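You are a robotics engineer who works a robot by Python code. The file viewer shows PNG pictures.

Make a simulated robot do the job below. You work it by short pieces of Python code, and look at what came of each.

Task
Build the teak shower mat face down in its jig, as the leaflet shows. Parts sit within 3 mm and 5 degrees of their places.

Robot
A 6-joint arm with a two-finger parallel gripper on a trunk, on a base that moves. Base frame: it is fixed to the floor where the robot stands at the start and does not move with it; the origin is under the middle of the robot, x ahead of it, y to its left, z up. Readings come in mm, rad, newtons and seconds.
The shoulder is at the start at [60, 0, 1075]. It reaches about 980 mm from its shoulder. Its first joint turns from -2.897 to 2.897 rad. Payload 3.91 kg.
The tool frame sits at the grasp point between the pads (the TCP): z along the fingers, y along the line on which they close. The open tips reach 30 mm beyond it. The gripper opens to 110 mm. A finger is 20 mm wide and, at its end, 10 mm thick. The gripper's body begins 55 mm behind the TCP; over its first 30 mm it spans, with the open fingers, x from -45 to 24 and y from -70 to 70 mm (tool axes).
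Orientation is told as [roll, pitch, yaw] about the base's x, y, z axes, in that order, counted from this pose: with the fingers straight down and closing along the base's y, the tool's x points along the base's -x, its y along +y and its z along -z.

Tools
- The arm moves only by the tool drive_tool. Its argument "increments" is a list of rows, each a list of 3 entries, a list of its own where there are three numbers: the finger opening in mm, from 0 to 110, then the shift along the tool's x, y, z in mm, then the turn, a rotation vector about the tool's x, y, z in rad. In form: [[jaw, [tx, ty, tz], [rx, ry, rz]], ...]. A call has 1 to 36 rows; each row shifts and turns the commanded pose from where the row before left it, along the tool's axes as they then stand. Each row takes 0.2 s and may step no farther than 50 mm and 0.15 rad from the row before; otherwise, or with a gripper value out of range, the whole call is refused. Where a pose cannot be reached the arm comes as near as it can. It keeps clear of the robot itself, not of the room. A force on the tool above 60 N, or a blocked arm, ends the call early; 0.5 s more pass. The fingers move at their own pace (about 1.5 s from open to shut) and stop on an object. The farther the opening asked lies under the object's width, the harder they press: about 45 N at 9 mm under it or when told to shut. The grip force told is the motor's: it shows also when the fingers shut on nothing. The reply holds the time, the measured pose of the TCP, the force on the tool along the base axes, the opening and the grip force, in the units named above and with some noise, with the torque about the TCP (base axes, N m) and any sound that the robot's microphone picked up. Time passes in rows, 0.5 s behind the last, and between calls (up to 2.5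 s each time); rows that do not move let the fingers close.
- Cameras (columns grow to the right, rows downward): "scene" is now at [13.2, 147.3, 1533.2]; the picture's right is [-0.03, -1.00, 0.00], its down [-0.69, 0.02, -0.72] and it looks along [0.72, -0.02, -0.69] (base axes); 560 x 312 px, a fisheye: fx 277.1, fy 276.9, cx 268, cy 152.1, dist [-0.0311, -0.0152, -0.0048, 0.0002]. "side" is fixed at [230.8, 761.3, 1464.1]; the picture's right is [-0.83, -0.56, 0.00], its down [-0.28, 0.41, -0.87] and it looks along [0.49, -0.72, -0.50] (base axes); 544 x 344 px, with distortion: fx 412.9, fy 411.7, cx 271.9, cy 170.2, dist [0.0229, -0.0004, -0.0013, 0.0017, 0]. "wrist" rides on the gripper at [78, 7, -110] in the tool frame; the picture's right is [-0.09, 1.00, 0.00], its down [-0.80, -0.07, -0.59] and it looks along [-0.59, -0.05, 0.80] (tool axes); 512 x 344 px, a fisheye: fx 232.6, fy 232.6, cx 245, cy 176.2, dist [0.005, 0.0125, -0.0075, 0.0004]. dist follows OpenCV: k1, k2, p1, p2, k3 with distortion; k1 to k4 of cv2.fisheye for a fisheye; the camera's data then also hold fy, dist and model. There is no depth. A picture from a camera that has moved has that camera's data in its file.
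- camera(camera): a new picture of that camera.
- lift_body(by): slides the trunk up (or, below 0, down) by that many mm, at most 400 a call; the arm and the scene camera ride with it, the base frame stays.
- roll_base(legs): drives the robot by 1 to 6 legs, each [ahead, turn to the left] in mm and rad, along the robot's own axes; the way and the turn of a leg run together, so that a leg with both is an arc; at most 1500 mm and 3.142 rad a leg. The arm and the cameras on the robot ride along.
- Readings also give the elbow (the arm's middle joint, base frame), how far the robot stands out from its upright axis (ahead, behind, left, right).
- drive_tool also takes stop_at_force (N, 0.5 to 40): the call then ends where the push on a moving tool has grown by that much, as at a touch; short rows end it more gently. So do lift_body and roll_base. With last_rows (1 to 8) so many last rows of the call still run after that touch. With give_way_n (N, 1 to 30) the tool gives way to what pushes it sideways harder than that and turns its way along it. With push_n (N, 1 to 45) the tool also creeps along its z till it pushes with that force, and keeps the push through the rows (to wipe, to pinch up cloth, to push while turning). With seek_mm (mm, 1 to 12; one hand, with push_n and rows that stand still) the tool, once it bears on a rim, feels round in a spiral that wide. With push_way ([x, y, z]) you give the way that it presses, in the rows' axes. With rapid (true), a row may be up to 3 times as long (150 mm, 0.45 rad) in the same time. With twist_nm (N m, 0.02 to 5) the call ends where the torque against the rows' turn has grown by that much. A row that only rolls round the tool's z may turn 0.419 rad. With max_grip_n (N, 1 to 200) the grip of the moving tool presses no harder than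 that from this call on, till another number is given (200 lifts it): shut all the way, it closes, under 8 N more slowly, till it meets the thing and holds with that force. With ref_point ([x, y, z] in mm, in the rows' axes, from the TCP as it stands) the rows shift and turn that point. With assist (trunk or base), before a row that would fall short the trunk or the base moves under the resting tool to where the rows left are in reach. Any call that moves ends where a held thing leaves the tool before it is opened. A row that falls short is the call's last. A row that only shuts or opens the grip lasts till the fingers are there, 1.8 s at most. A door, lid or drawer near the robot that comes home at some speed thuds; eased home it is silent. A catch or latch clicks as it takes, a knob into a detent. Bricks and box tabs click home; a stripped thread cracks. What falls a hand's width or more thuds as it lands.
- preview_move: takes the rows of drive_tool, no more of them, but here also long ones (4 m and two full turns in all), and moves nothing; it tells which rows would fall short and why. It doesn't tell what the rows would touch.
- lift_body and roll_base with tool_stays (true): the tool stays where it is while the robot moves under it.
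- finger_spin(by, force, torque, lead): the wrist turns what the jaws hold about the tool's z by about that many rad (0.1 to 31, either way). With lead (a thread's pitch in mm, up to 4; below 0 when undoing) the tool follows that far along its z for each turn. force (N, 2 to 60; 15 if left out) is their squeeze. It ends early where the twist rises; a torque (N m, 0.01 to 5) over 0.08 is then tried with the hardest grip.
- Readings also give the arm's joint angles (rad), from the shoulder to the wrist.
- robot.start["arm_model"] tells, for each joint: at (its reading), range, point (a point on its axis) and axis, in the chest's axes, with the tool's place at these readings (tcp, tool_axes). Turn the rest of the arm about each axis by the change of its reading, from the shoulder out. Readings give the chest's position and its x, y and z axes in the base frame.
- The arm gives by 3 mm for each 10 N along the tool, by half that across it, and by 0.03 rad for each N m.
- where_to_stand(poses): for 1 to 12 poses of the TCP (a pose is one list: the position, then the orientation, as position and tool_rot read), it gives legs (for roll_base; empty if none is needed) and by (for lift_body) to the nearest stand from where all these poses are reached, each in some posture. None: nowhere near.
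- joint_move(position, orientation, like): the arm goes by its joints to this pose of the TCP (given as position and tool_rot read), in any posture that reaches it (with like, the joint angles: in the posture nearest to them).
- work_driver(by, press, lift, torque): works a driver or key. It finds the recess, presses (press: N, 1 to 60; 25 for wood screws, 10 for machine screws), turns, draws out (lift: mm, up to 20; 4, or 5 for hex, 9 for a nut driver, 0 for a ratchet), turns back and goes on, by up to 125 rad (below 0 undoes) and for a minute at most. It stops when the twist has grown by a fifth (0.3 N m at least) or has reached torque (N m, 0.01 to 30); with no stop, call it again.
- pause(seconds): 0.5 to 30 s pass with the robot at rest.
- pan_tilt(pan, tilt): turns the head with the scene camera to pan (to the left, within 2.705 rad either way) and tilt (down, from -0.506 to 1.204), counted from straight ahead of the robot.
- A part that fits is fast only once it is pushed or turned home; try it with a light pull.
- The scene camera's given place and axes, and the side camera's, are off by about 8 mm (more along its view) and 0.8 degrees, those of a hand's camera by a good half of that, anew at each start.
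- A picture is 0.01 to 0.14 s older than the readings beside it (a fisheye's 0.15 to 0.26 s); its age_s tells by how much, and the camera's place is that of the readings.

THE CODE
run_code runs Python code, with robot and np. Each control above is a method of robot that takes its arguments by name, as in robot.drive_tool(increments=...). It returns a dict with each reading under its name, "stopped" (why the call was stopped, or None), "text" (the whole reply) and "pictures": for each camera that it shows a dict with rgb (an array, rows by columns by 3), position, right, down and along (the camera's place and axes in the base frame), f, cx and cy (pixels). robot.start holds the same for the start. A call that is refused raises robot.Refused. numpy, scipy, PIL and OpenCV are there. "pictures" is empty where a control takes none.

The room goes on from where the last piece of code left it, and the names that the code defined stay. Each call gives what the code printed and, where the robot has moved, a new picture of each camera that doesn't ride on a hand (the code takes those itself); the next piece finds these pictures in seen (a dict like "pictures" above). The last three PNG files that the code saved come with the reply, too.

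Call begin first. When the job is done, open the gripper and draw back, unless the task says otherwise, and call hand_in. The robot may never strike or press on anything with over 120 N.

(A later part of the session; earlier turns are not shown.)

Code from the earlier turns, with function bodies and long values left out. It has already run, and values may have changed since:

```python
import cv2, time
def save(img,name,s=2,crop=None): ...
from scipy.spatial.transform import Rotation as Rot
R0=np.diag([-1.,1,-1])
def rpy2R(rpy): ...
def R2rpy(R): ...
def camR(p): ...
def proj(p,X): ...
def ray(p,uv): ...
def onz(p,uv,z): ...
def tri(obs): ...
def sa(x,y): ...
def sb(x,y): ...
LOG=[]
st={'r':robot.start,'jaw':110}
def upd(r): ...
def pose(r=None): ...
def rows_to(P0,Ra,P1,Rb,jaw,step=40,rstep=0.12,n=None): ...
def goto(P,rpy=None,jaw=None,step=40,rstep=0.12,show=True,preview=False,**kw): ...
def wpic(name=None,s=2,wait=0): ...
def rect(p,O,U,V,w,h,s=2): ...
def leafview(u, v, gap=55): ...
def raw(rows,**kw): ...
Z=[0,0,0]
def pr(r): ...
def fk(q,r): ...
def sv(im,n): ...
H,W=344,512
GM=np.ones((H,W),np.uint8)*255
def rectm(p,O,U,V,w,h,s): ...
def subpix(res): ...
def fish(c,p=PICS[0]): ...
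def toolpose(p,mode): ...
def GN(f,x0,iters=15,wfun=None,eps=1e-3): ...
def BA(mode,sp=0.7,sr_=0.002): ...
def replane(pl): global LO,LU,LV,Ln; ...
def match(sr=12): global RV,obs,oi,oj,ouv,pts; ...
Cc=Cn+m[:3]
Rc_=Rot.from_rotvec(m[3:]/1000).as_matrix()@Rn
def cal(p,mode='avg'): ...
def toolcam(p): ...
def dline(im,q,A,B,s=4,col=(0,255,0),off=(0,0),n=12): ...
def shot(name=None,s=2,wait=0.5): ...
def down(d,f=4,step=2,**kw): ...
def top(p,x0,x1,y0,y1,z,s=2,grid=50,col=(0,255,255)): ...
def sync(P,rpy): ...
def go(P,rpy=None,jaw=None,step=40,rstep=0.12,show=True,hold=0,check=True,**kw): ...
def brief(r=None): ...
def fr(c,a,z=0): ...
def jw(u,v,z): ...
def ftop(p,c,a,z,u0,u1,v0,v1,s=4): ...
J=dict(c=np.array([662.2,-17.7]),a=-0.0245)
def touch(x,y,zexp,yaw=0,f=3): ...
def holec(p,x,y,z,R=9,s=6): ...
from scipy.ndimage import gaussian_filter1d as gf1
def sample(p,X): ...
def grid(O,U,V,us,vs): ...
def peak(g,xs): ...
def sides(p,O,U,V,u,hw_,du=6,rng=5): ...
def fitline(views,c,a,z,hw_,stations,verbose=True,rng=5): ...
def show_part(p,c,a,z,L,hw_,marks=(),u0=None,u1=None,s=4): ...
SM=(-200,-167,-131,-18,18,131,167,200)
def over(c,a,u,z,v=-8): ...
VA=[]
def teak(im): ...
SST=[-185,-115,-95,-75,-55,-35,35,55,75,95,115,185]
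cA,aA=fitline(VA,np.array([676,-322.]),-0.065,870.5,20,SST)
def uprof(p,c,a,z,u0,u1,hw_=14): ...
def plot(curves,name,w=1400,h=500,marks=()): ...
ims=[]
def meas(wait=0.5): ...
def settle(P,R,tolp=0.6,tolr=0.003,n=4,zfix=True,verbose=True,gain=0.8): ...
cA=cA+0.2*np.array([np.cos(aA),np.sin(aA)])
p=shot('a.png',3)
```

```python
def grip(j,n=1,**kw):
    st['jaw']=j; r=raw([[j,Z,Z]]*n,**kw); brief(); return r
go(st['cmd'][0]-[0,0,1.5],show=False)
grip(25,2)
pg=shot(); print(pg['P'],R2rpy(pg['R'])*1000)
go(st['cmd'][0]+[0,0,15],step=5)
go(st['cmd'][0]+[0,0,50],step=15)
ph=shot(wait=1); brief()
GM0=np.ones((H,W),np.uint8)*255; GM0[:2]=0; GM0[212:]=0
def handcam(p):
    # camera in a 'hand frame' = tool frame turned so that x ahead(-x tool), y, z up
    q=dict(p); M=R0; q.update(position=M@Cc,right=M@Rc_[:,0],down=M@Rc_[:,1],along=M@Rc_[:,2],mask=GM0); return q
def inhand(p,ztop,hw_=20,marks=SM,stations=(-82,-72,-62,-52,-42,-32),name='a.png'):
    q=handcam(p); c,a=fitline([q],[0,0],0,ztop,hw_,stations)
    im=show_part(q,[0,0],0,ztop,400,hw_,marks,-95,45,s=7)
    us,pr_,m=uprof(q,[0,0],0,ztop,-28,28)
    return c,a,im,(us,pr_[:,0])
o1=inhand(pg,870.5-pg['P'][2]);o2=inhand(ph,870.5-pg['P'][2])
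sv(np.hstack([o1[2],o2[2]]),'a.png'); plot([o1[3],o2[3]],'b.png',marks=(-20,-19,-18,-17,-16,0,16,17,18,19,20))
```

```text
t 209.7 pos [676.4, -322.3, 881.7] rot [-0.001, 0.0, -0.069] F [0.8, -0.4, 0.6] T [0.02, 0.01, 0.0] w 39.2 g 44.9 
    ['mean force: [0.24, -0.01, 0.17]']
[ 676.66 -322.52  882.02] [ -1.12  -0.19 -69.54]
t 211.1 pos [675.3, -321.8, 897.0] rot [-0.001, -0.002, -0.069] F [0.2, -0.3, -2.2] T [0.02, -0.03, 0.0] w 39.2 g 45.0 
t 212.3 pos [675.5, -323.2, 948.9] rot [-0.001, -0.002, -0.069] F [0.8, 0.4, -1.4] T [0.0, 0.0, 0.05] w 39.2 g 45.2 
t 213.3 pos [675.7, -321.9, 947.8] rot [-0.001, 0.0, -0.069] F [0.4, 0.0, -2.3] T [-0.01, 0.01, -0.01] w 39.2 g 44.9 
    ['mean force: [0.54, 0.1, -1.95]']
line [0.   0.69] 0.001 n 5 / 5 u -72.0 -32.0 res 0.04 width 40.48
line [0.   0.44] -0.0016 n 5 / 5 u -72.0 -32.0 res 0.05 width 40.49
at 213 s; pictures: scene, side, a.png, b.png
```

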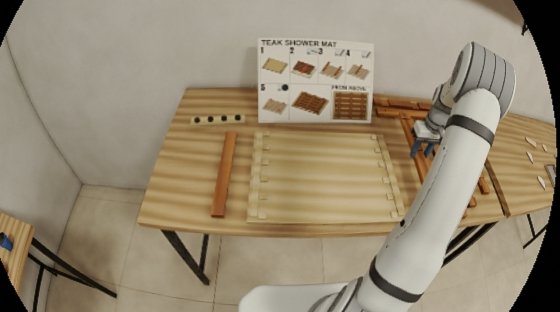

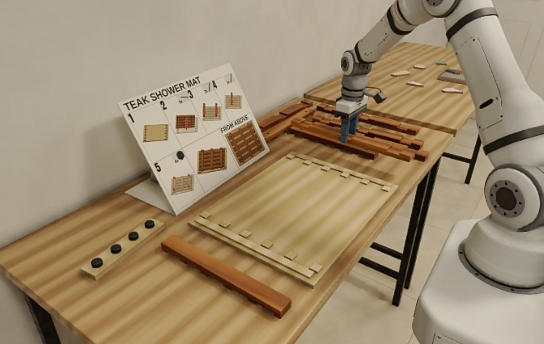

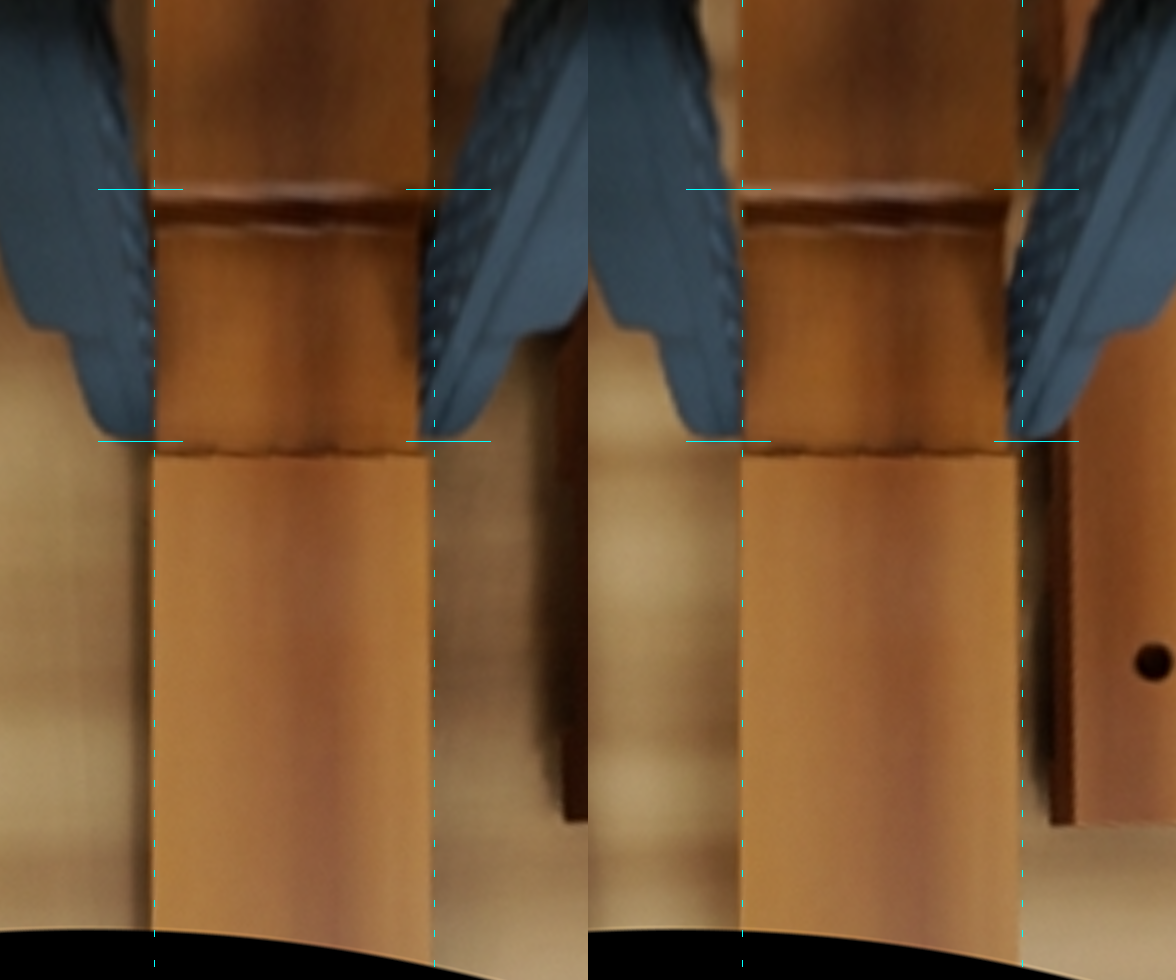

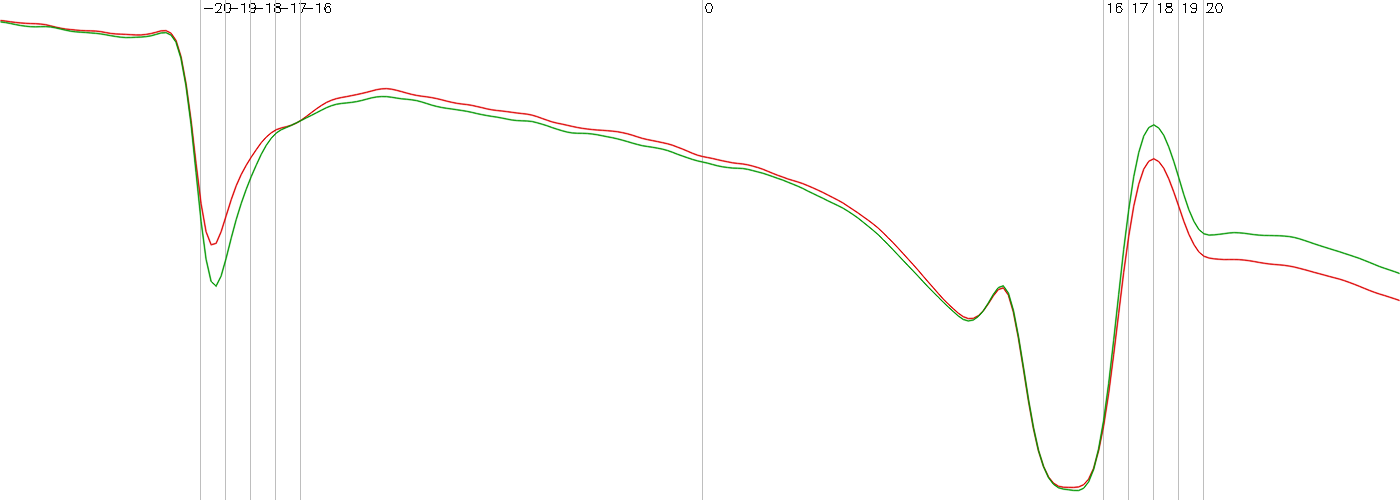

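```python
def target(u,v,z,dyaw,off):
    yaw=J['a']+dyaw; O,U,V=fr([0,0],yaw)
    return jw(u,v,z)-off[0]*U-off[1]*V, [0,0,yaw]
go([676,-322,970],show=False)
go([640,-60,970],[0,0,J['a']+np.pi/2],step=25,rstep=0.08,show=False)
P,o=target(-124,0,910,np.pi/2,(-0.5,0))
go(P+[0,0,40],o,step=25,show=False); go(P,o,step=10,show=False)
p=settle(P,o,0.5,0.002,n=5); brief()
ps=robot.camera(camera='side')['pictures']['side']; save(ps['rgb'],'a.png',5,(170,130,430,310))
```

```text
t 216.6 pos [659.9, -201.1, 970.7] rot [-0.003, -0.001, 0.684] F [-1.3, 0.5, 0.2] T [0.02, -0.03, -0.02] w 24.9 g 0.1 STOP: stopped in row 12: the held thing left the tool; the commanded pose is now the measured one
settled 5 err [ 0.13 -0.03  0.28] [-1.85  1.56  2.11]
t 225.3 pos [537.7, -13.6, 909.6] rot [-0.002, -0.002, 1.545] F [-0.3, 0.6, -0.2] T [0.0, 0.01, 0.0] w 24.9 g 0.1 
    ['mean force: [-0.06, -0.21, -0.42]']
at 225 s; pictures: scene, side, a.png
```

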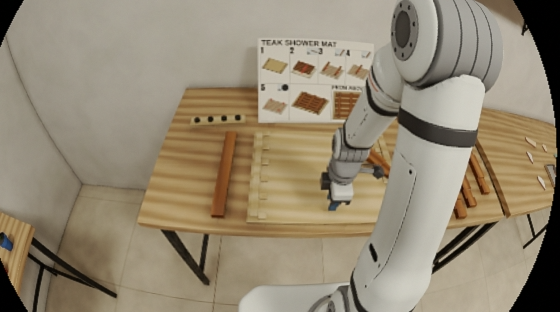

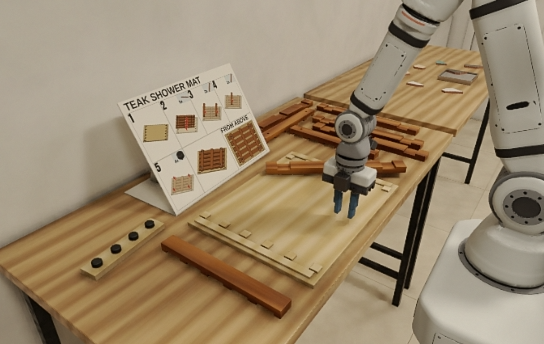

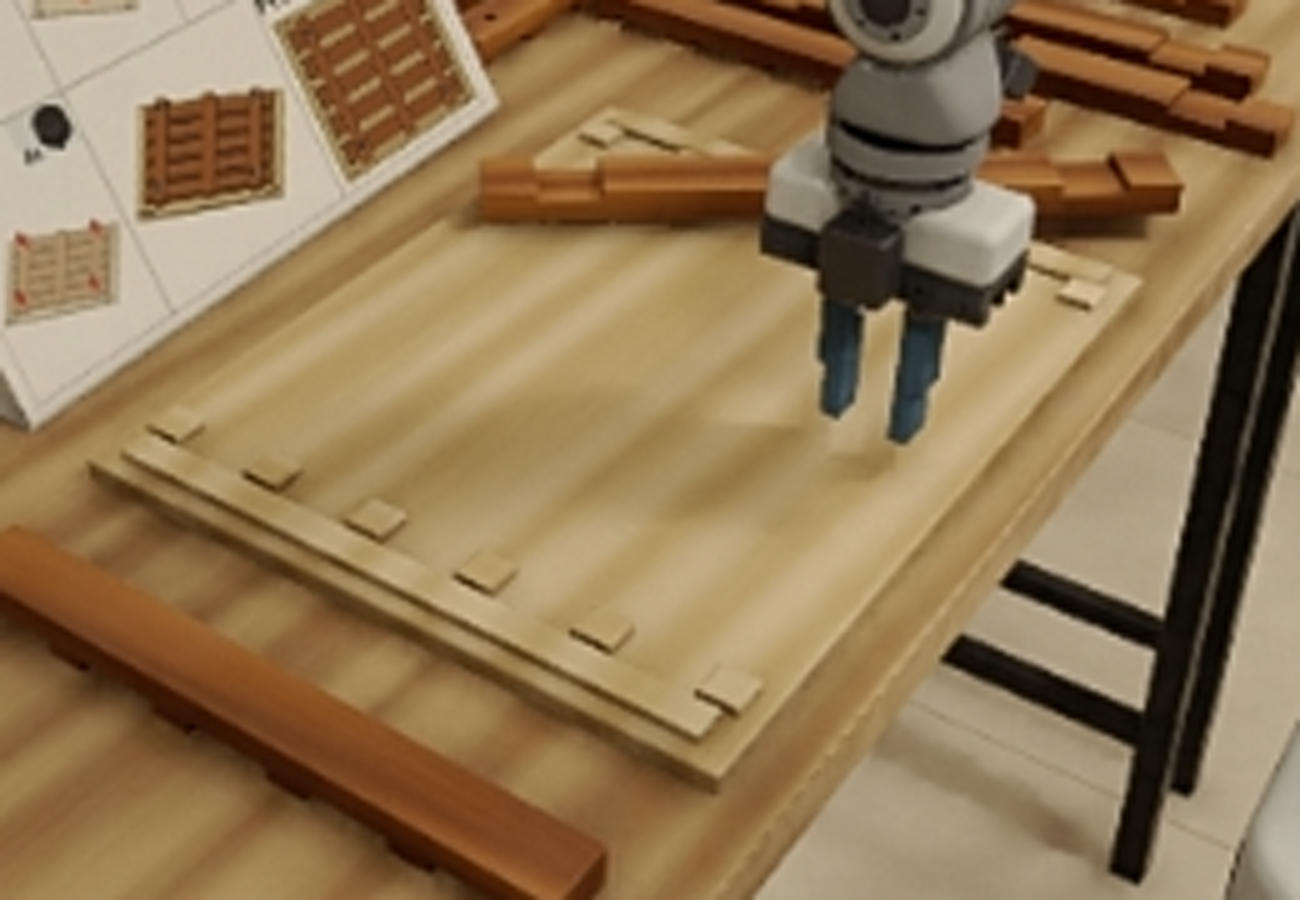

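```python
for r in LOG:
    if 211<r['t']<219: print(r['t'],r['position'],r['tool_rot'],r['ft_force'],r['wrist_torque'],r['width'],r['grip_force'],r['joint angles'])
print([r['text'] for r in LOG if r['stopped'] and 'left the tool' in r['stopped']][0])
_go=go
def go(*a,**kw):
    r=_go(*a,**kw)
    if r['stopped'] and ('stop_at_force' not in kw or 'left the tool' in r['stopped']): raise RuntimeError(r['stopped'])
    return r
go(st['cmd'][0]+[0,0,110],jaw=110,show=False)
go([640,-200,1030],[0,0,0.7],show=False); p1=shot('a.png',3)
go([720,-130,1030],[0,0,0.7],show=False); p2=shot()
go([560,-270,1030],[0,0,0.7],show=False); p3=shot()
sv(np.hstack([top(p,470,850,-380,0,885,1.5,50) for p in (p3,p1,p2)]),'b.png')
```

```text
211.1 [675.3, -321.8, 897.0] [-0.001, -0.002, -0.069] [0.2, -0.3, -2.2] [0.02, -0.03, 0.0] 39.2 45.0 [0.593, 0.731, 0.0, 1.66, -0.002, 0.749, -0.524]
212.3 [675.5, -323.2, 948.9] [-0.001, -0.002, -0.069] [0.8, 0.4, -1.4] [0.0, 0.0, 0.05] 39.2 45.2 [0.593, 0.651, 0.0, 1.644, -0.002, 0.845, -0.522]
213.3 [675.7, -321.9, 947.8] [-0.001, 0.0, -0.069] [0.4, 0.0, -2.3] [-0.01, 0.01, -0.01] 39.2 44.9 [0.593, 0.651, 0.0, 1.644, -0.002, 0.845, -0.524]
214.0 [677.5, -322.3, 969.6] [0.0, 0.0, -0.069] [-0.2, 0.1, -0.8] [-0.01, 0.04, -0.02] 39.2 45.0 [0.595, 0.623, 0.0, 1.627, -0.002, 0.89, -0.524]
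216.6 [659.9, -201.1, 970.7] [-0.003, -0.001, 0.684] [-1.3, 0.5, 0.2] [0.02, -0.03, -0.02] 24.9 0.1 [0.415, 0.475, 0.0, 1.895, 0.0, 0.77, -1.1]
218.8 [536.1, -16.7, 948.0] [-0.008, 0.006, 1.55] [-0.5, 0.1, 0.7] [0.02, 0.02, 0.0] 24.9 0.0 [0.045, 0.215, 0.0, 2.417, -0.01, 0.503, -1.588]
t: 216.6
position: [659.9, -201.1, 970.7]
tool_rot: [-0.003, -0.001, 0.684]
ft_force: [-1.3, 0.5, 0.2]
wrist_torque: [0.02, -0.03, -0.02]
width: 24.9
grip_force: 0.1
joint angles: [0.415, 0.475, 0.0, 1.895, 0.0, 0.77, -1.1]
elbow: [400.5, -87.3, 1415.4]
joints allow a turn about the tool's z of: [4.014, -1.92]
trunk travel left (down, up): [-500.0, 110.0]
robot x, y, heading: [137.9, 0.2, 0.001]
stands out: [577.0, 260.0, 263.0, 269.0]
chest position: [139.4, 0.1, 1074.3]
chest axes: [[1.0, 0.0001, -0.0001], [-0.0001, 1.0, -0.0004], [0.0001, 0.0004, 1.0]]
head pan, tilt: [0.002, 0.848]
stopped in row 12: the held thing left the tool; the commanded pose is now the measured one
at 233 s; pictures: scene, side, a.png, b.png
```

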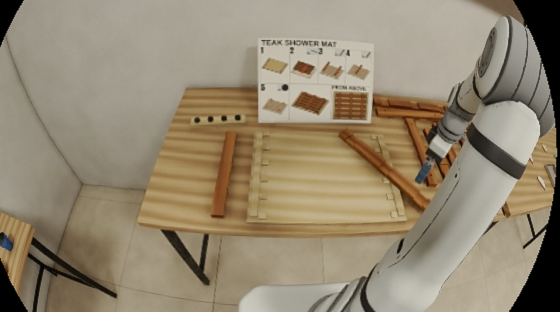

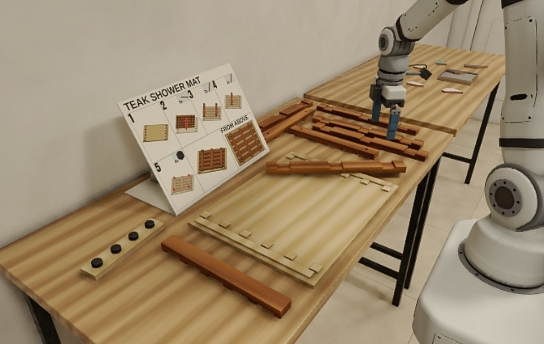

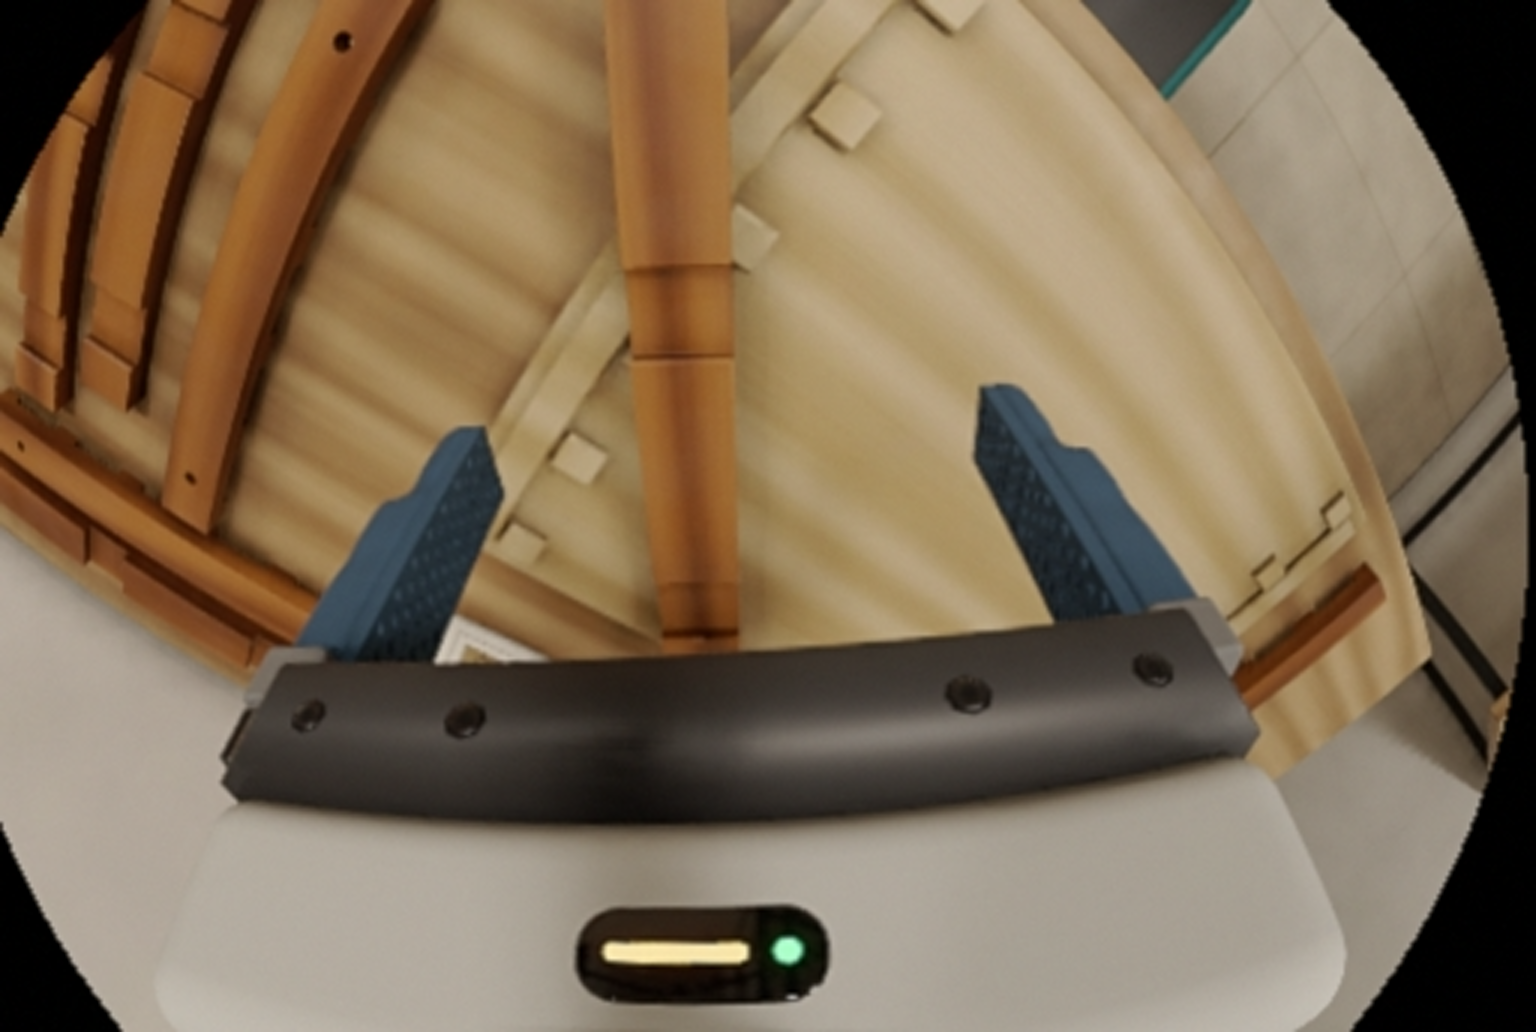

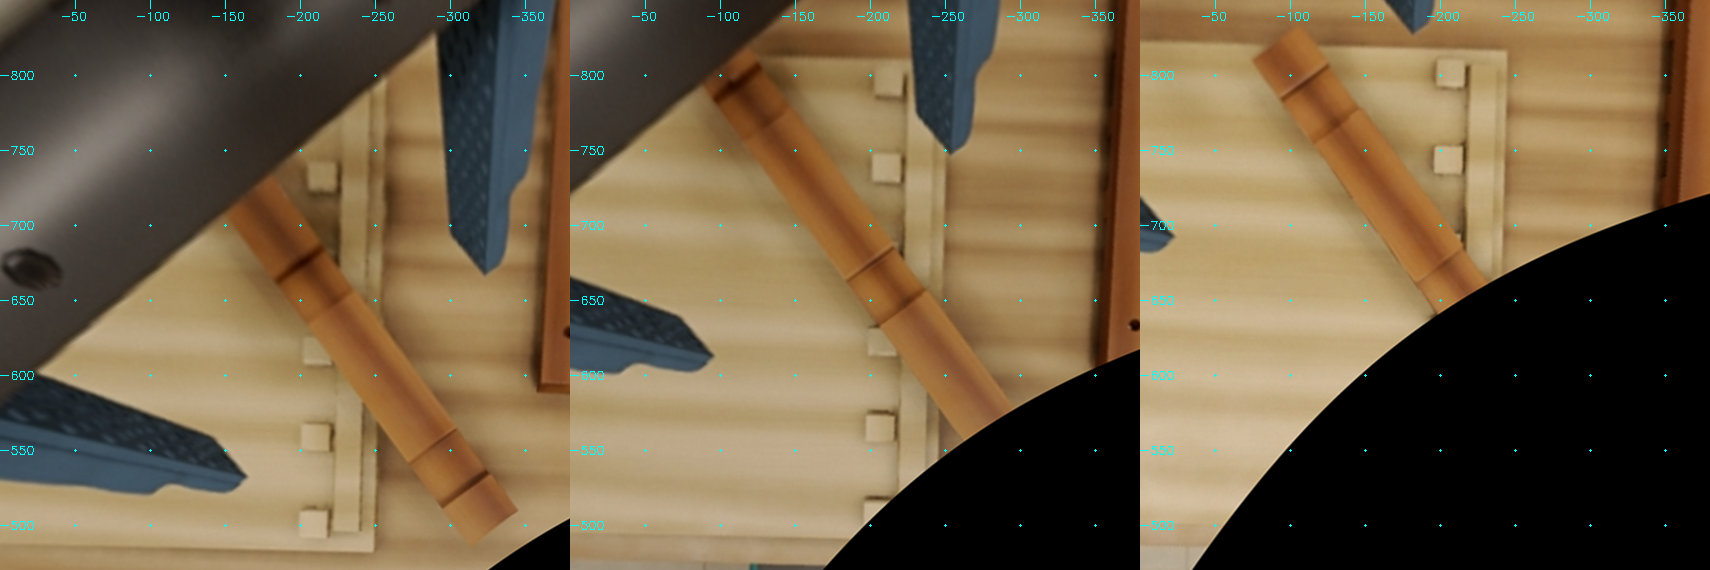

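```python
def notch_off(p,c,a,z,u=0):
    us,im,m=uprof(p,c,a,z,u-26,u+26); R_=gf1(im[:,0],1.5); g=np.gradient(R_)
    lo=(us<u-14)&(us>u-24); hi=(us>u+14)&(us<u+24)
    e0=peak(-g[lo],us[lo]); e1=peak(g[hi],us[hi]); return (e0+e1)/2-u,e1-e0
def survey(c,a,ztop,us=(-75,0,75),h=80,hw_=20,stations=SST,L=400,marks=SM,flip=0):
    c=np.array(c,float); V_=[]
    for u in us:
        go(over(c,a,u,ztop+h),[0,0,a],jaw=110,show=False); V_.append(shot())
    c,a=fitline(V_,c,a,ztop,hw_,stations,rng=7); c,a=fitline(V_,c,a,ztop,hw_,stations)
    sv(np.hstack([show_part(p,c,a,ztop,L,hw_,marks,s=2.5) for p in V_]),'a.png')
    return c,a,V_
cA,aA,VA=survey([662,-208],0.635,888.5,us=(-75,0,75,150))
for p in VA:
    for u in(-150,0,150):
        O,U,V=fr(cA,aA); d=(O+u*U-p['position'])@U
        if -10<d<170: print(u,round(d),notch_off(p,cA,aA,888.5,u))
```

```text
line [ 662.45 -208.61] 0.6362 n 20 / 20 u -115.0 185.0 res 0.33 width 40.3
line [ 662.45 -208.61] 0.6362 n 20 / 20 u -115.0 185.0 res 0.33 width 40.3
-150 1 (np.float64(nan), np.float64(nan))
0 151 (np.float64(-4.006035316154297), np.float64(37.03474022101428))
0 76 (np.float64(-3.8080067784062352), np.float64(37.35018784487193))
0 2 (np.float64(-3.3315815510230093), np.float64(36.07968561040036))
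150 152 (np.float64(-4.101828927934321), np.float64(36.89242087702377))
150 76 (np.float64(-4.247241737774061), np.float64(37.246978107493334))
at 238 s; pictures: scene, side, a.png
```

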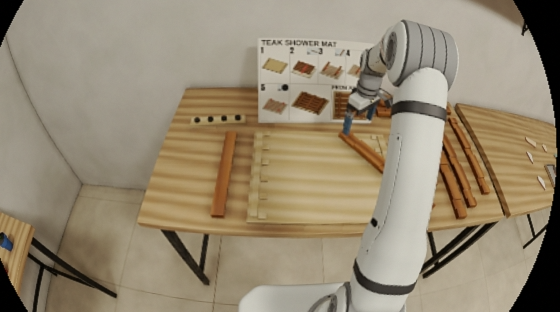

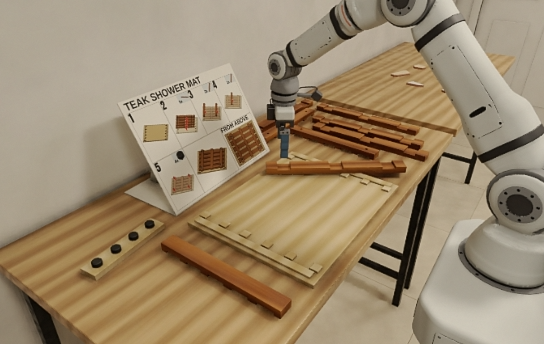

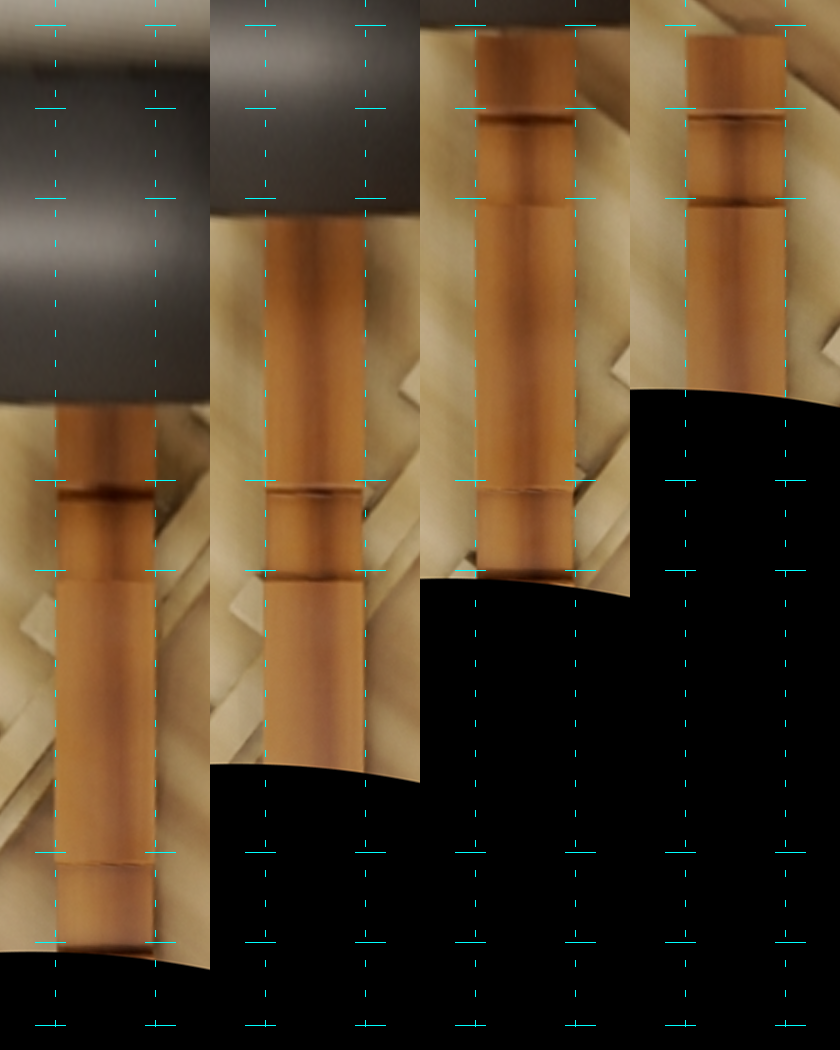

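```python
cA=cA-3.9*np.array([np.cos(aA),np.sin(aA)])
go([*cA,960],[0,0,aA],jaw=54,show=False,hold=3)
go([*cA,925],show=False)
p=settle([*cA,925],[0,0,aA],0.7,0.004,n=3)
r=go(st['cmd'][0]-[0,0,25.5],step=3,stop_at_force=4)
grip(0,2)
pg=shot(); print(pg['P'],R2rpy(pg['R'])*1000); zt_=888.5-pg['P'][2]
def ih(p,zt_):
    q=handcam(p); c,a=fitline([q],[0,0],0,zt_,20,(-82,-72,-62,-52,-42,-32)); o=notch_off(q,[0,0],0,zt_); print('   notch',np.round(o,2)); return np.array([o[0],c[1]]),a
ih(pg,zt_)
go(st['cmd'][0]+[0,0,8],step=4); ih(shot(),zt_)
ih(shot(wait=5),zt_); brief()
go(st['cmd'][0],[0,0,aA+0.3],rstep=0.04); ih(shot(),zt_)
go(st['cmd'][0]+[0,50,0],step=10); ih(shot('a.png'),zt_)
```

```text
settled 3 err [-0.78  0.54 -0.1 ] [ 1.83 -4.78  3.65]
t 246.2 pos [659.6, -211.1, 899.6] rot [-0.004, -0.003, 0.634] F [0.9, -0.1, -0.1] T [0.04, -0.01, 0.0] w 54.1 g 0.1 
t 247.1 pos [659.4, -211.2, 899.1] rot [-0.004, -0.003, 0.634] F [-0.4, 0.3, -0.1] T [-0.03, -0.02, -0.02] w 39.3 g 44.7 
    ['mean force: [-0.28, 0.36, 0.24]']
[ 659.53 -211.32  899.13] [ -2.91  -2.52 633.89]
line [0.   0.77] 0.0031 n 5 / 5 u -72.0 -32.0 res 0.04 width 40.0
   notch [-1.08 36.76]
t 248.5 pos [659.8, -210.1, 907.9] rot [-0.002, -0.003, 0.634] F [0.4, 0.2, -1.6] T [0.0, -0.02, 0.0] w 39.3 g 44.5 
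line [0.   0.77] 0.003 n 5 / 5 u -72.0 -32.0 res 0.02 width 39.97
   notch [-1.09 36.77]
line [0.   0.75] 0.0026 n 5 / 5 u -72.0 -32.0 res 0.02 width 39.96
   notch [-1.09 36.76]
t 254.0 pos [660.0, -210.1, 907.9] rot [-0.002, -0.003, 0.634] F [-0.1, -0.7, -1.1] T [-0.03, 0.0, 0.05] w 39.3 g 44.7 
    ['mean force: [-0.04, 0.04, -1.91]']
t 255.8 pos [659.8, -211.4, 908.4] rot [0.002, -0.001, 0.94] F [0.1, 0.5, -1.0] T [-0.03, 0.01, -0.02] w 39.3 g 45.4 
line [0.   0.85] 0.0062 n 5 / 5 u -72.0 -32.0 res 0.02 width 40.3
   notch [-1.06 36.73]
t 257.6 pos [658.7, -159.8, 907.1] rot [0.002, -0.001, 0.938] F [-0.1, -0.9, -2.5] T [-0.01, -0.02, 0.02] w 39.3 g 44.7 
line [0.   0.75] 0.004 n 5 / 5 u -72.0 -32.0 res 0.04 width 40.07
   notch [-1.05 36.74]
at 258 s; pictures: scene, side, a.png
```

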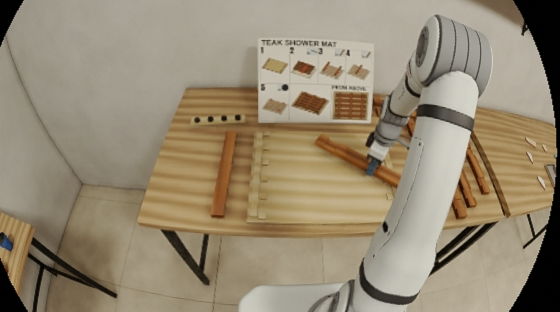

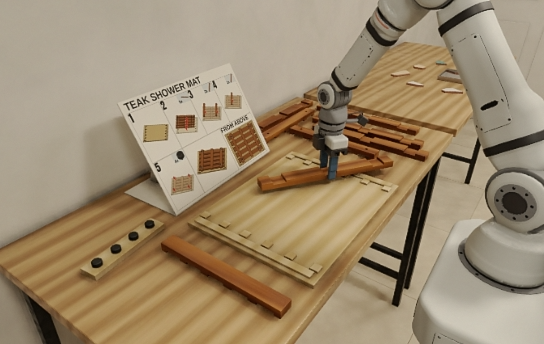

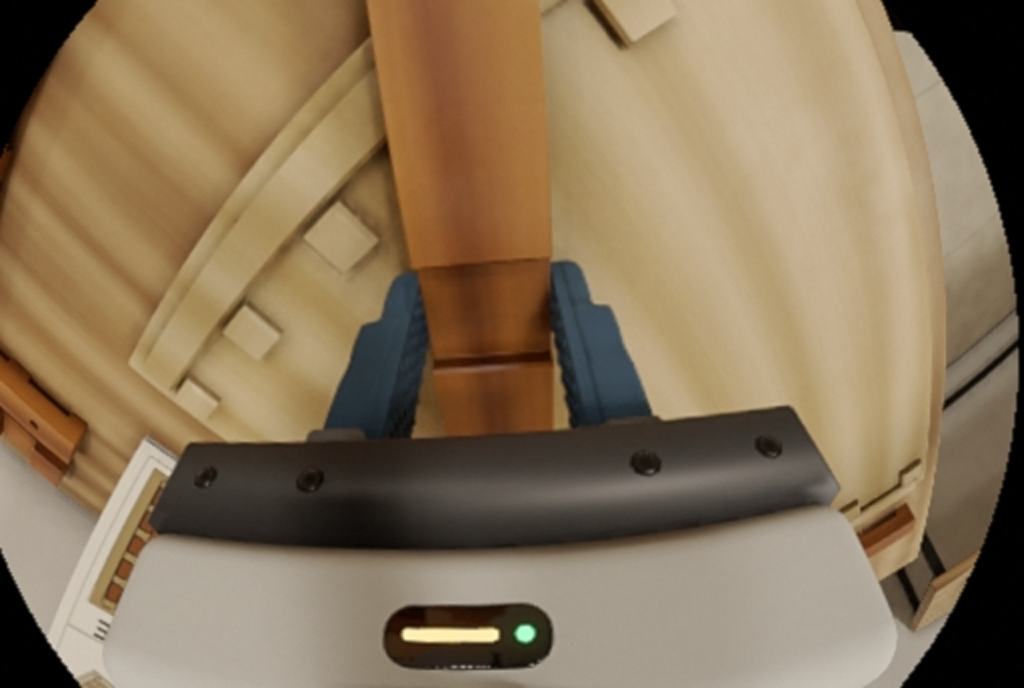

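```python
go([640,-60,910],[0,0,J['a']+np.pi/2],step=10,rstep=0.04,show=False)
P,o=target(-124,0,904,np.pi/2,(0.2,0))
go(P+[0,0,5],o,step=10,show=False); go(P,o,step=3,show=False)
p=settle(P,o,0.5,0.002,n=5); ih(p,zt_)
r=go(st['cmd'][0]-[0,0,13],step=1,stop_at_force=6)
p=shot('a.png'); brief(); print(p['P'],R2rpy(p['R'])*1000,P)
ps=robot.camera(camera='side')['pictures']['side']; save(ps['rgb'],'b.png',5,(170,130,430,310))
```

```text
settled 5 err [ 0.36 -0.66  0.03] [ 0.48 -6.47  6.37]
line [0.   0.85] 0.0053 n 5 / 5 u -72.0 -32.0 res 0.01 width 40.13
   notch [-1.11 37.04]
t 273.3 pos [538.6, -13.7, 894.8] rot [0.006, 0.0, 1.542] F [-0.4, -0.1, -1.7] T [0.01, 0.04, 0.01] w 39.3 g 45.5 STOP: stopped in row 12: the force on the tool changed by as much as was asked; the commanded pose now lies on the row's line, as far along as the tool got
t 273.8 pos [538.6, -13.7, 894.8] rot [0.006, 0.0, 1.542] F [-0.4, -0.1, -2.4] T [0.0, 0.05, 0.09] w 39.3 g 45.7 
    ['mean force: [0.04, 0.08, -1.84]']
[538.6  -14.24 893.77] [   5.58    0.18 1542.41] [538.23 -14.86 904.  ]
at 274 s; pictures: scene, side, a.png, b.png
```

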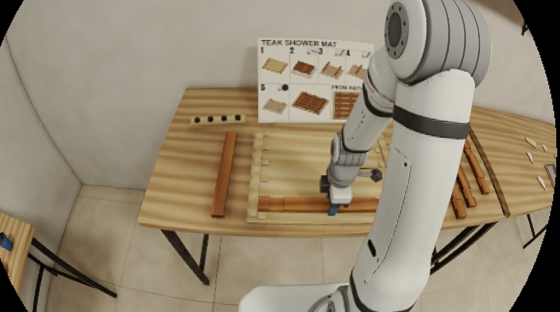

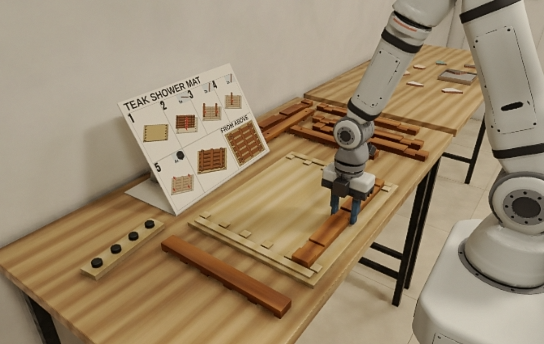

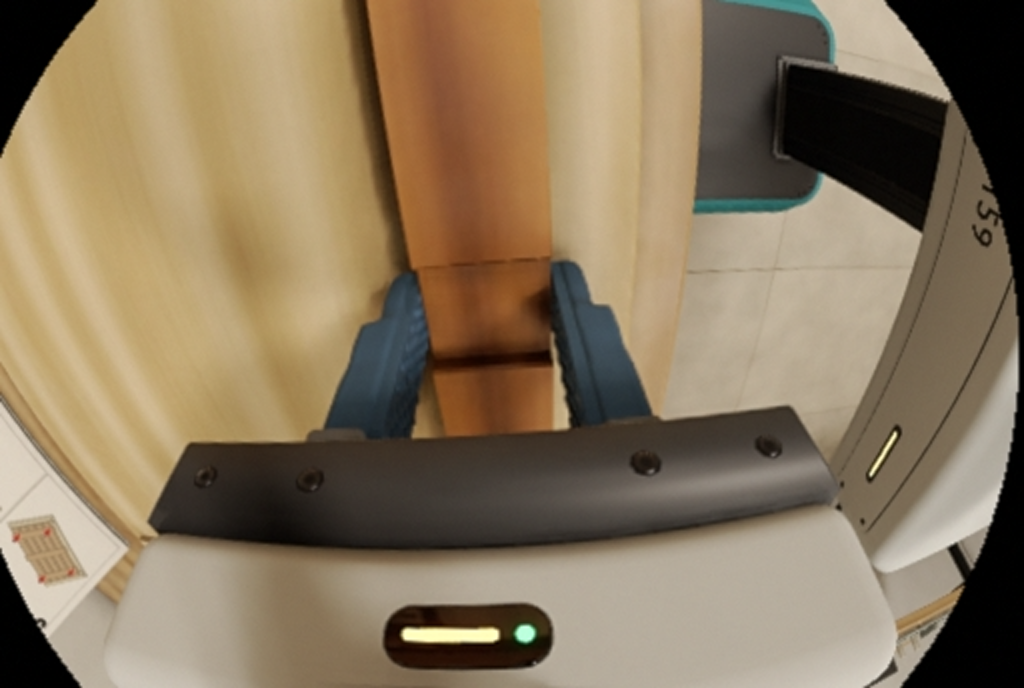

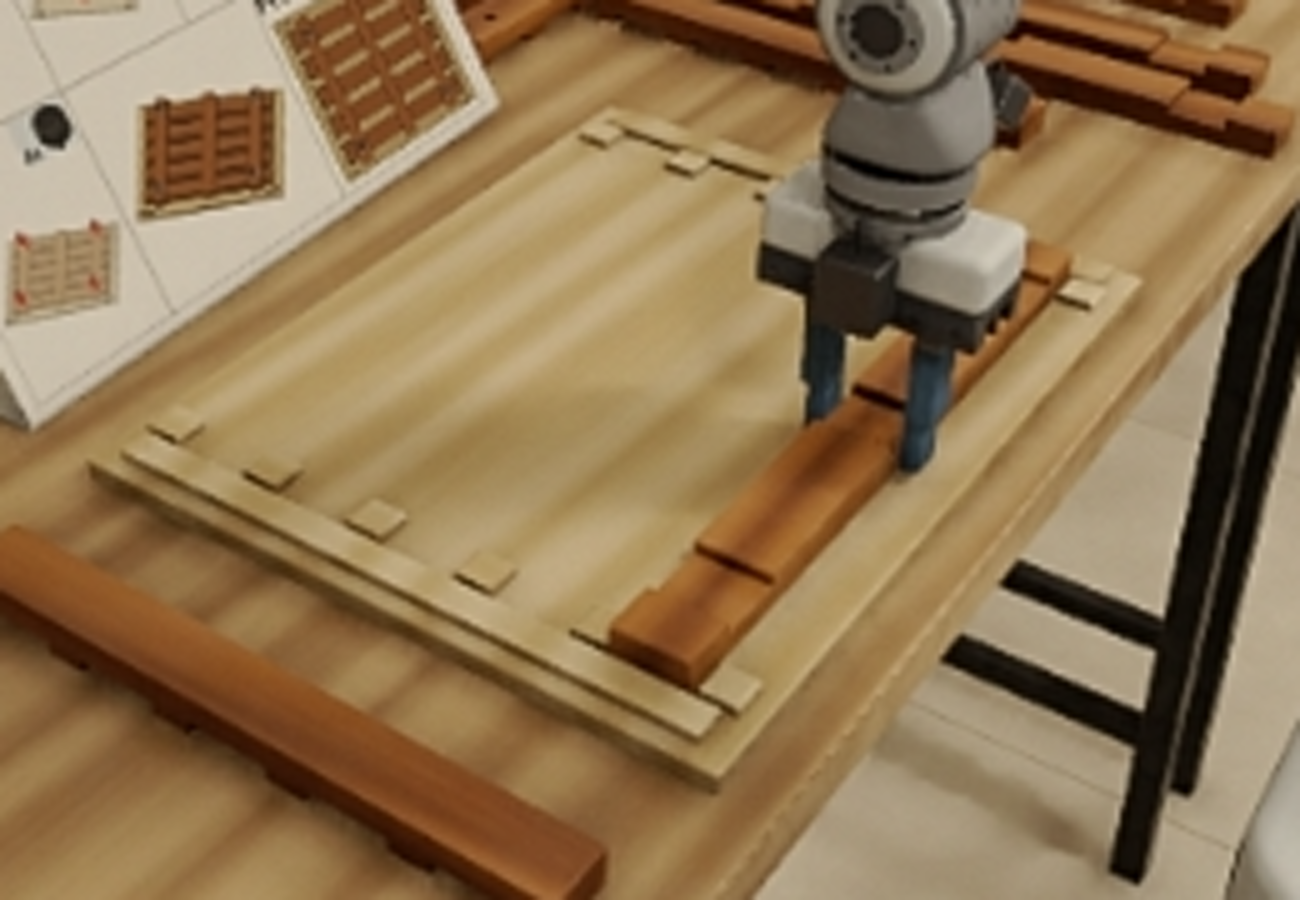

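```python
r=go(st['cmd'][0]-[0,0,2],step=1); brief()
grip(52,2)
go(st['cmd'][0]+[0,0,35],step=7,show=False)
def check_slat(u,name='a.png'):
    c=jw(u,0,0)[:2]; a=J['a']+np.pi/2; V_=[]
    for d in (-120,30,200):
        go(over(c,a,d,945),[0,0,a],jaw=110,show=False); V_.append(shot())
    c2,a2=fitline(V_,c,a,882.7,20,SST)
    O,U,V=fr(J['c'],J['a']); print('u off',(np.r_[c2,0]-O)@U-u,'ang',a2-a)
    for p in V_:
        for un in(-150,0,150):
            O,U,V=fr(c,a); d=(O+un*U-p['position'])@U
            if 15<d<120: print(' notch',un,round(d),np.round(notch_off(p,c,a,882.7,un),2))
    sv(np.hstack([show_part(V_[0],c,a,882.7,400,20,SM,-225,-110,s=6),show_part(V_[2],c,a,882.7,400,20,SM,110,225,s=6)]),name)
    return V_
V_=check_slat(-124)
```

```text
t 274.3 pos [538.6, -13.7, 894.5] rot [0.001, 0.0, 1.543] F [-0.7, 0.8, 3.1] T [0.21, -0.06, 0.11] w 39.3 g 44.8 
t 274.3 pos [538.6, -13.7, 894.5] rot [0.001, 0.0, 1.543] F [-0.7, 0.8, 3.1] T [0.21, -0.06, 0.11] w 39.3 g 44.8 
t 275.9 pos [538.9, -13.7, 894.5] rot [0.006, 0.001, 1.544] F [-0.4, -0.5, 0.1] T [-0.01, 0.04, -0.01] w 52.4 g 0.1 
    ['mean force: [0.06, 0.1, -0.5]']
line [538.15 -14.66] 1.5419 n 13 / 13 u -185.0 185.0 res 0.2 width 40.64
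u off -0.08907919673634979 ang -0.004377111545888601
 notch -150 48 [-0.37 37.32]
 notch 0 47 [-0.34 37.03]
 notch 150 26 [-0.23 37.25]
at 283 s; pictures: scene, side, a.png
```

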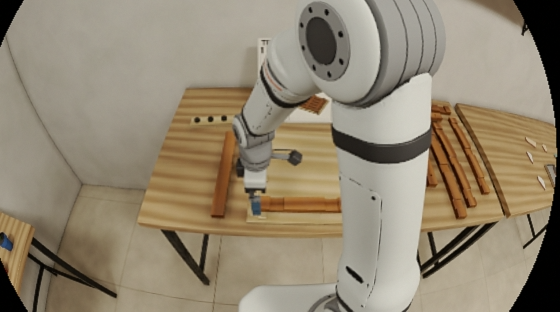

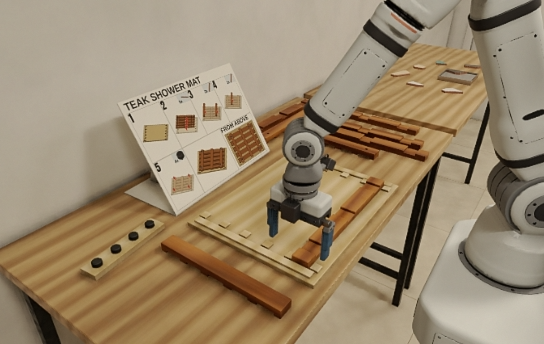

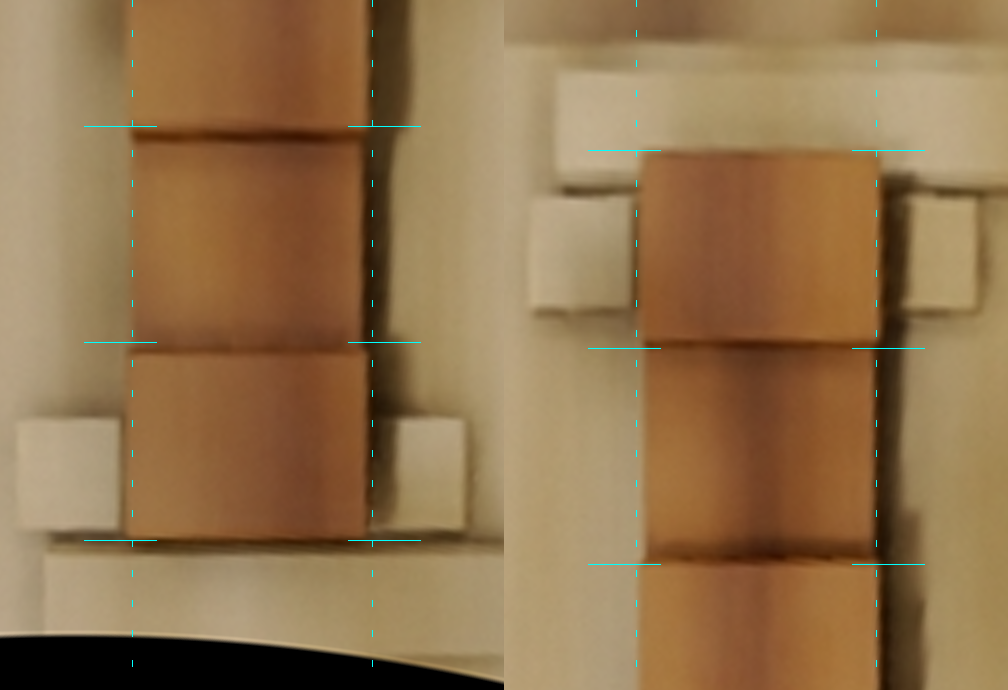

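```python
def settle(P,R,tolp=0.6,tolr=0.005,n=4,zfix=True,verbose=True,gain=0.7):
    R=rpy2R(R) if np.ndim(R)==1 else R
    for i in range(n+1):
        Pm,Rm,p=meas(); e=np.array(P)-Pm; er=Rot.from_matrix(R@Rm.T).as_rotvec()
        if not zfix: e[2]=0
        bad=np.abs(er)>np.array([0.007,0.007,tolr])
        if (np.abs(e[:2]).max()<tolp and abs(e[2])<1.2 and not bad.any()) or i==n: break
        Pc,Rc=st['cmd']; go(Pc+gain*e,Rot.from_rotvec(0.5*er*bad).as_matrix()@Rc,show=False)
    if verbose: print('settled',i,'err',e,er*1000)
    return p
def resync():
    P,R=st['cmd']; return sync(P,R2rpy(R))
def center_slat(V_,c,a,z):
    o=[]
    for p in V_:
        for u in(-150,0,150):
            O,U,V=fr(c,a); d=(O+u*U-p['position'])@U
            if 15<d<130:
                n=notch_off(p,c,a,z,u)
                if np.isfinite(n[0]) and 35.5<n[1]<38.5: o.append(n[0])
                print(' notch',u,round(d),np.round(n,2))
    return c+(np.median(o)+0.2)*np.array([np.cos(a),np.sin(a)])
def straddle(c,a,ztop,zbot,jaw=52,gap=1.8):
    go([*c,ztop+60],[0,0,a],jaw=jaw,show=False,hold=3)
    z1=ztop+38; go([*c,z1],show=False)
    p=settle([*c,z1],[0,0,a],0.8,0.006,n=3)
    r=go(st['cmd'][0]-[0,0,p['P'][2]-(zbot+30+gap)],step=3,stop_at_force=4)
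    p=shot('c.png'); print(p['P'],R2rpy(p['R'])*1000); return p
go([560,100,990],show=False)
go([600,-440,990],[0,0,0],show=False); resync()
cB,aB,V_=survey([667,-467],-0.02,870.5,us=(-120,-50,20))
cB=center_slat(V_,cB,aB,870.5); print(cB,aB)
```

```text
line [ 667.02 -465.94] -0.0226 n 18 / 18 u -185.0 95.0 res 0.26 width 39.61
line [ 667.02 -465.94] -0.0226 n 18 / 18 u -185.0 95.0 res 0.26 width 39.61
 notch -150 46 [ 0.31 36.97]
 notch 0 125 [ 0.67 36.74]
 notch 0 56 [ 0.83 36.7 ]
[ 667.89 -465.96] -0.022582519836117802
at 292 s; pictures: scene, side, a.png
```

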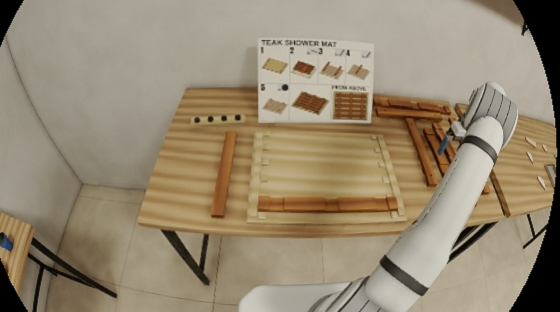

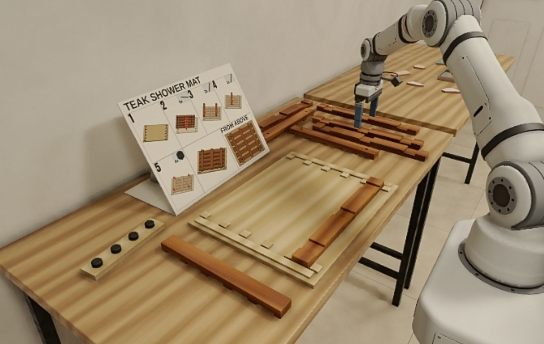

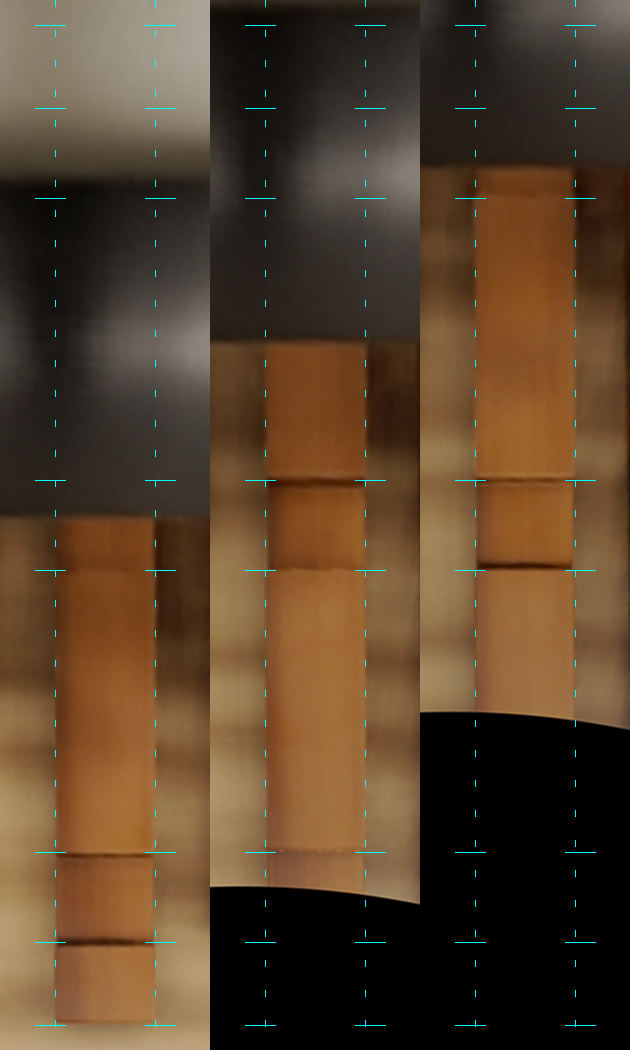

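```python
def take(ztop,lift=42):
    grip(0,2)
    pg=shot(); zt_=ztop-pg['P'][2]; print('grasp',pg['P'],R2rpy(pg['R'])*1000); ih(pg,zt_)
    go(st['cmd'][0]+[0,0,6],step=3,show=False); ih(shot(wait=1),zt_); brief()
    go(st['cmd'][0]+[0,0,lift-6],step=8,show=False); off,a=ih(shot('c.png'),zt_)
    return zt_,off[0]+1.3
p=straddle(cB,aB,870,850)
assert not st['r']['stopped'] or True
zt_,ox=take(870.5)
print(zt_,ox)
```

```text
settled 1 err [ 0.53  0.36 -0.05] [-2.34  3.54  0.11]
t 296.7 pos [668.1, -466.4, 882.0] rot [0.002, -0.004, -0.023] F [-0.3, -0.5, 0.1] T [0.05, 0.02, -0.01] w 52.2 g 0.0 
[ 667.63 -466.4   882.66] [  2.51  -3.6  -22.52]
t 298.2 pos [668.1, -466.5, 881.9] rot [0.004, -0.004, -0.023] F [-0.4, -1.1, 1.0] T [0.02, -0.03, 0.0] w 39.1 g 45.2 
    ['mean force: [0.05, -0.1, 0.07]']
grasp [ 667.86 -466.48  882.45] [  4.02  -3.46 -22.46]
line [-0.    0.73] 0.0004 n 5 / 5 u -72.0 -32.0 res 0.02 width 40.23
   notch [-0.53 36.89]
line [-0.    0.76] 0.0011 n 5 / 5 u -72.0 -32.0 res 0.02 width 40.22
   notch [-0.52 36.9 ]
t 300.4 pos [667.9, -466.5, 888.8] rot [0.002, -0.002, -0.023] F [0.0, 0.1, -2.2] T [0.01, -0.02, 0.01] w 39.1 g 45.1 
    ['mean force: [0.05, 0.04, -1.99]']
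line [-0.    0.78] 0.0009 n 5 / 5 u -72.0 -32.0 res 0.01 width 40.18
   notch [-0.5  36.89]
-11.946070904947987 0.7992770385709485
at 302 s; pictures: scene, side, c.png
```

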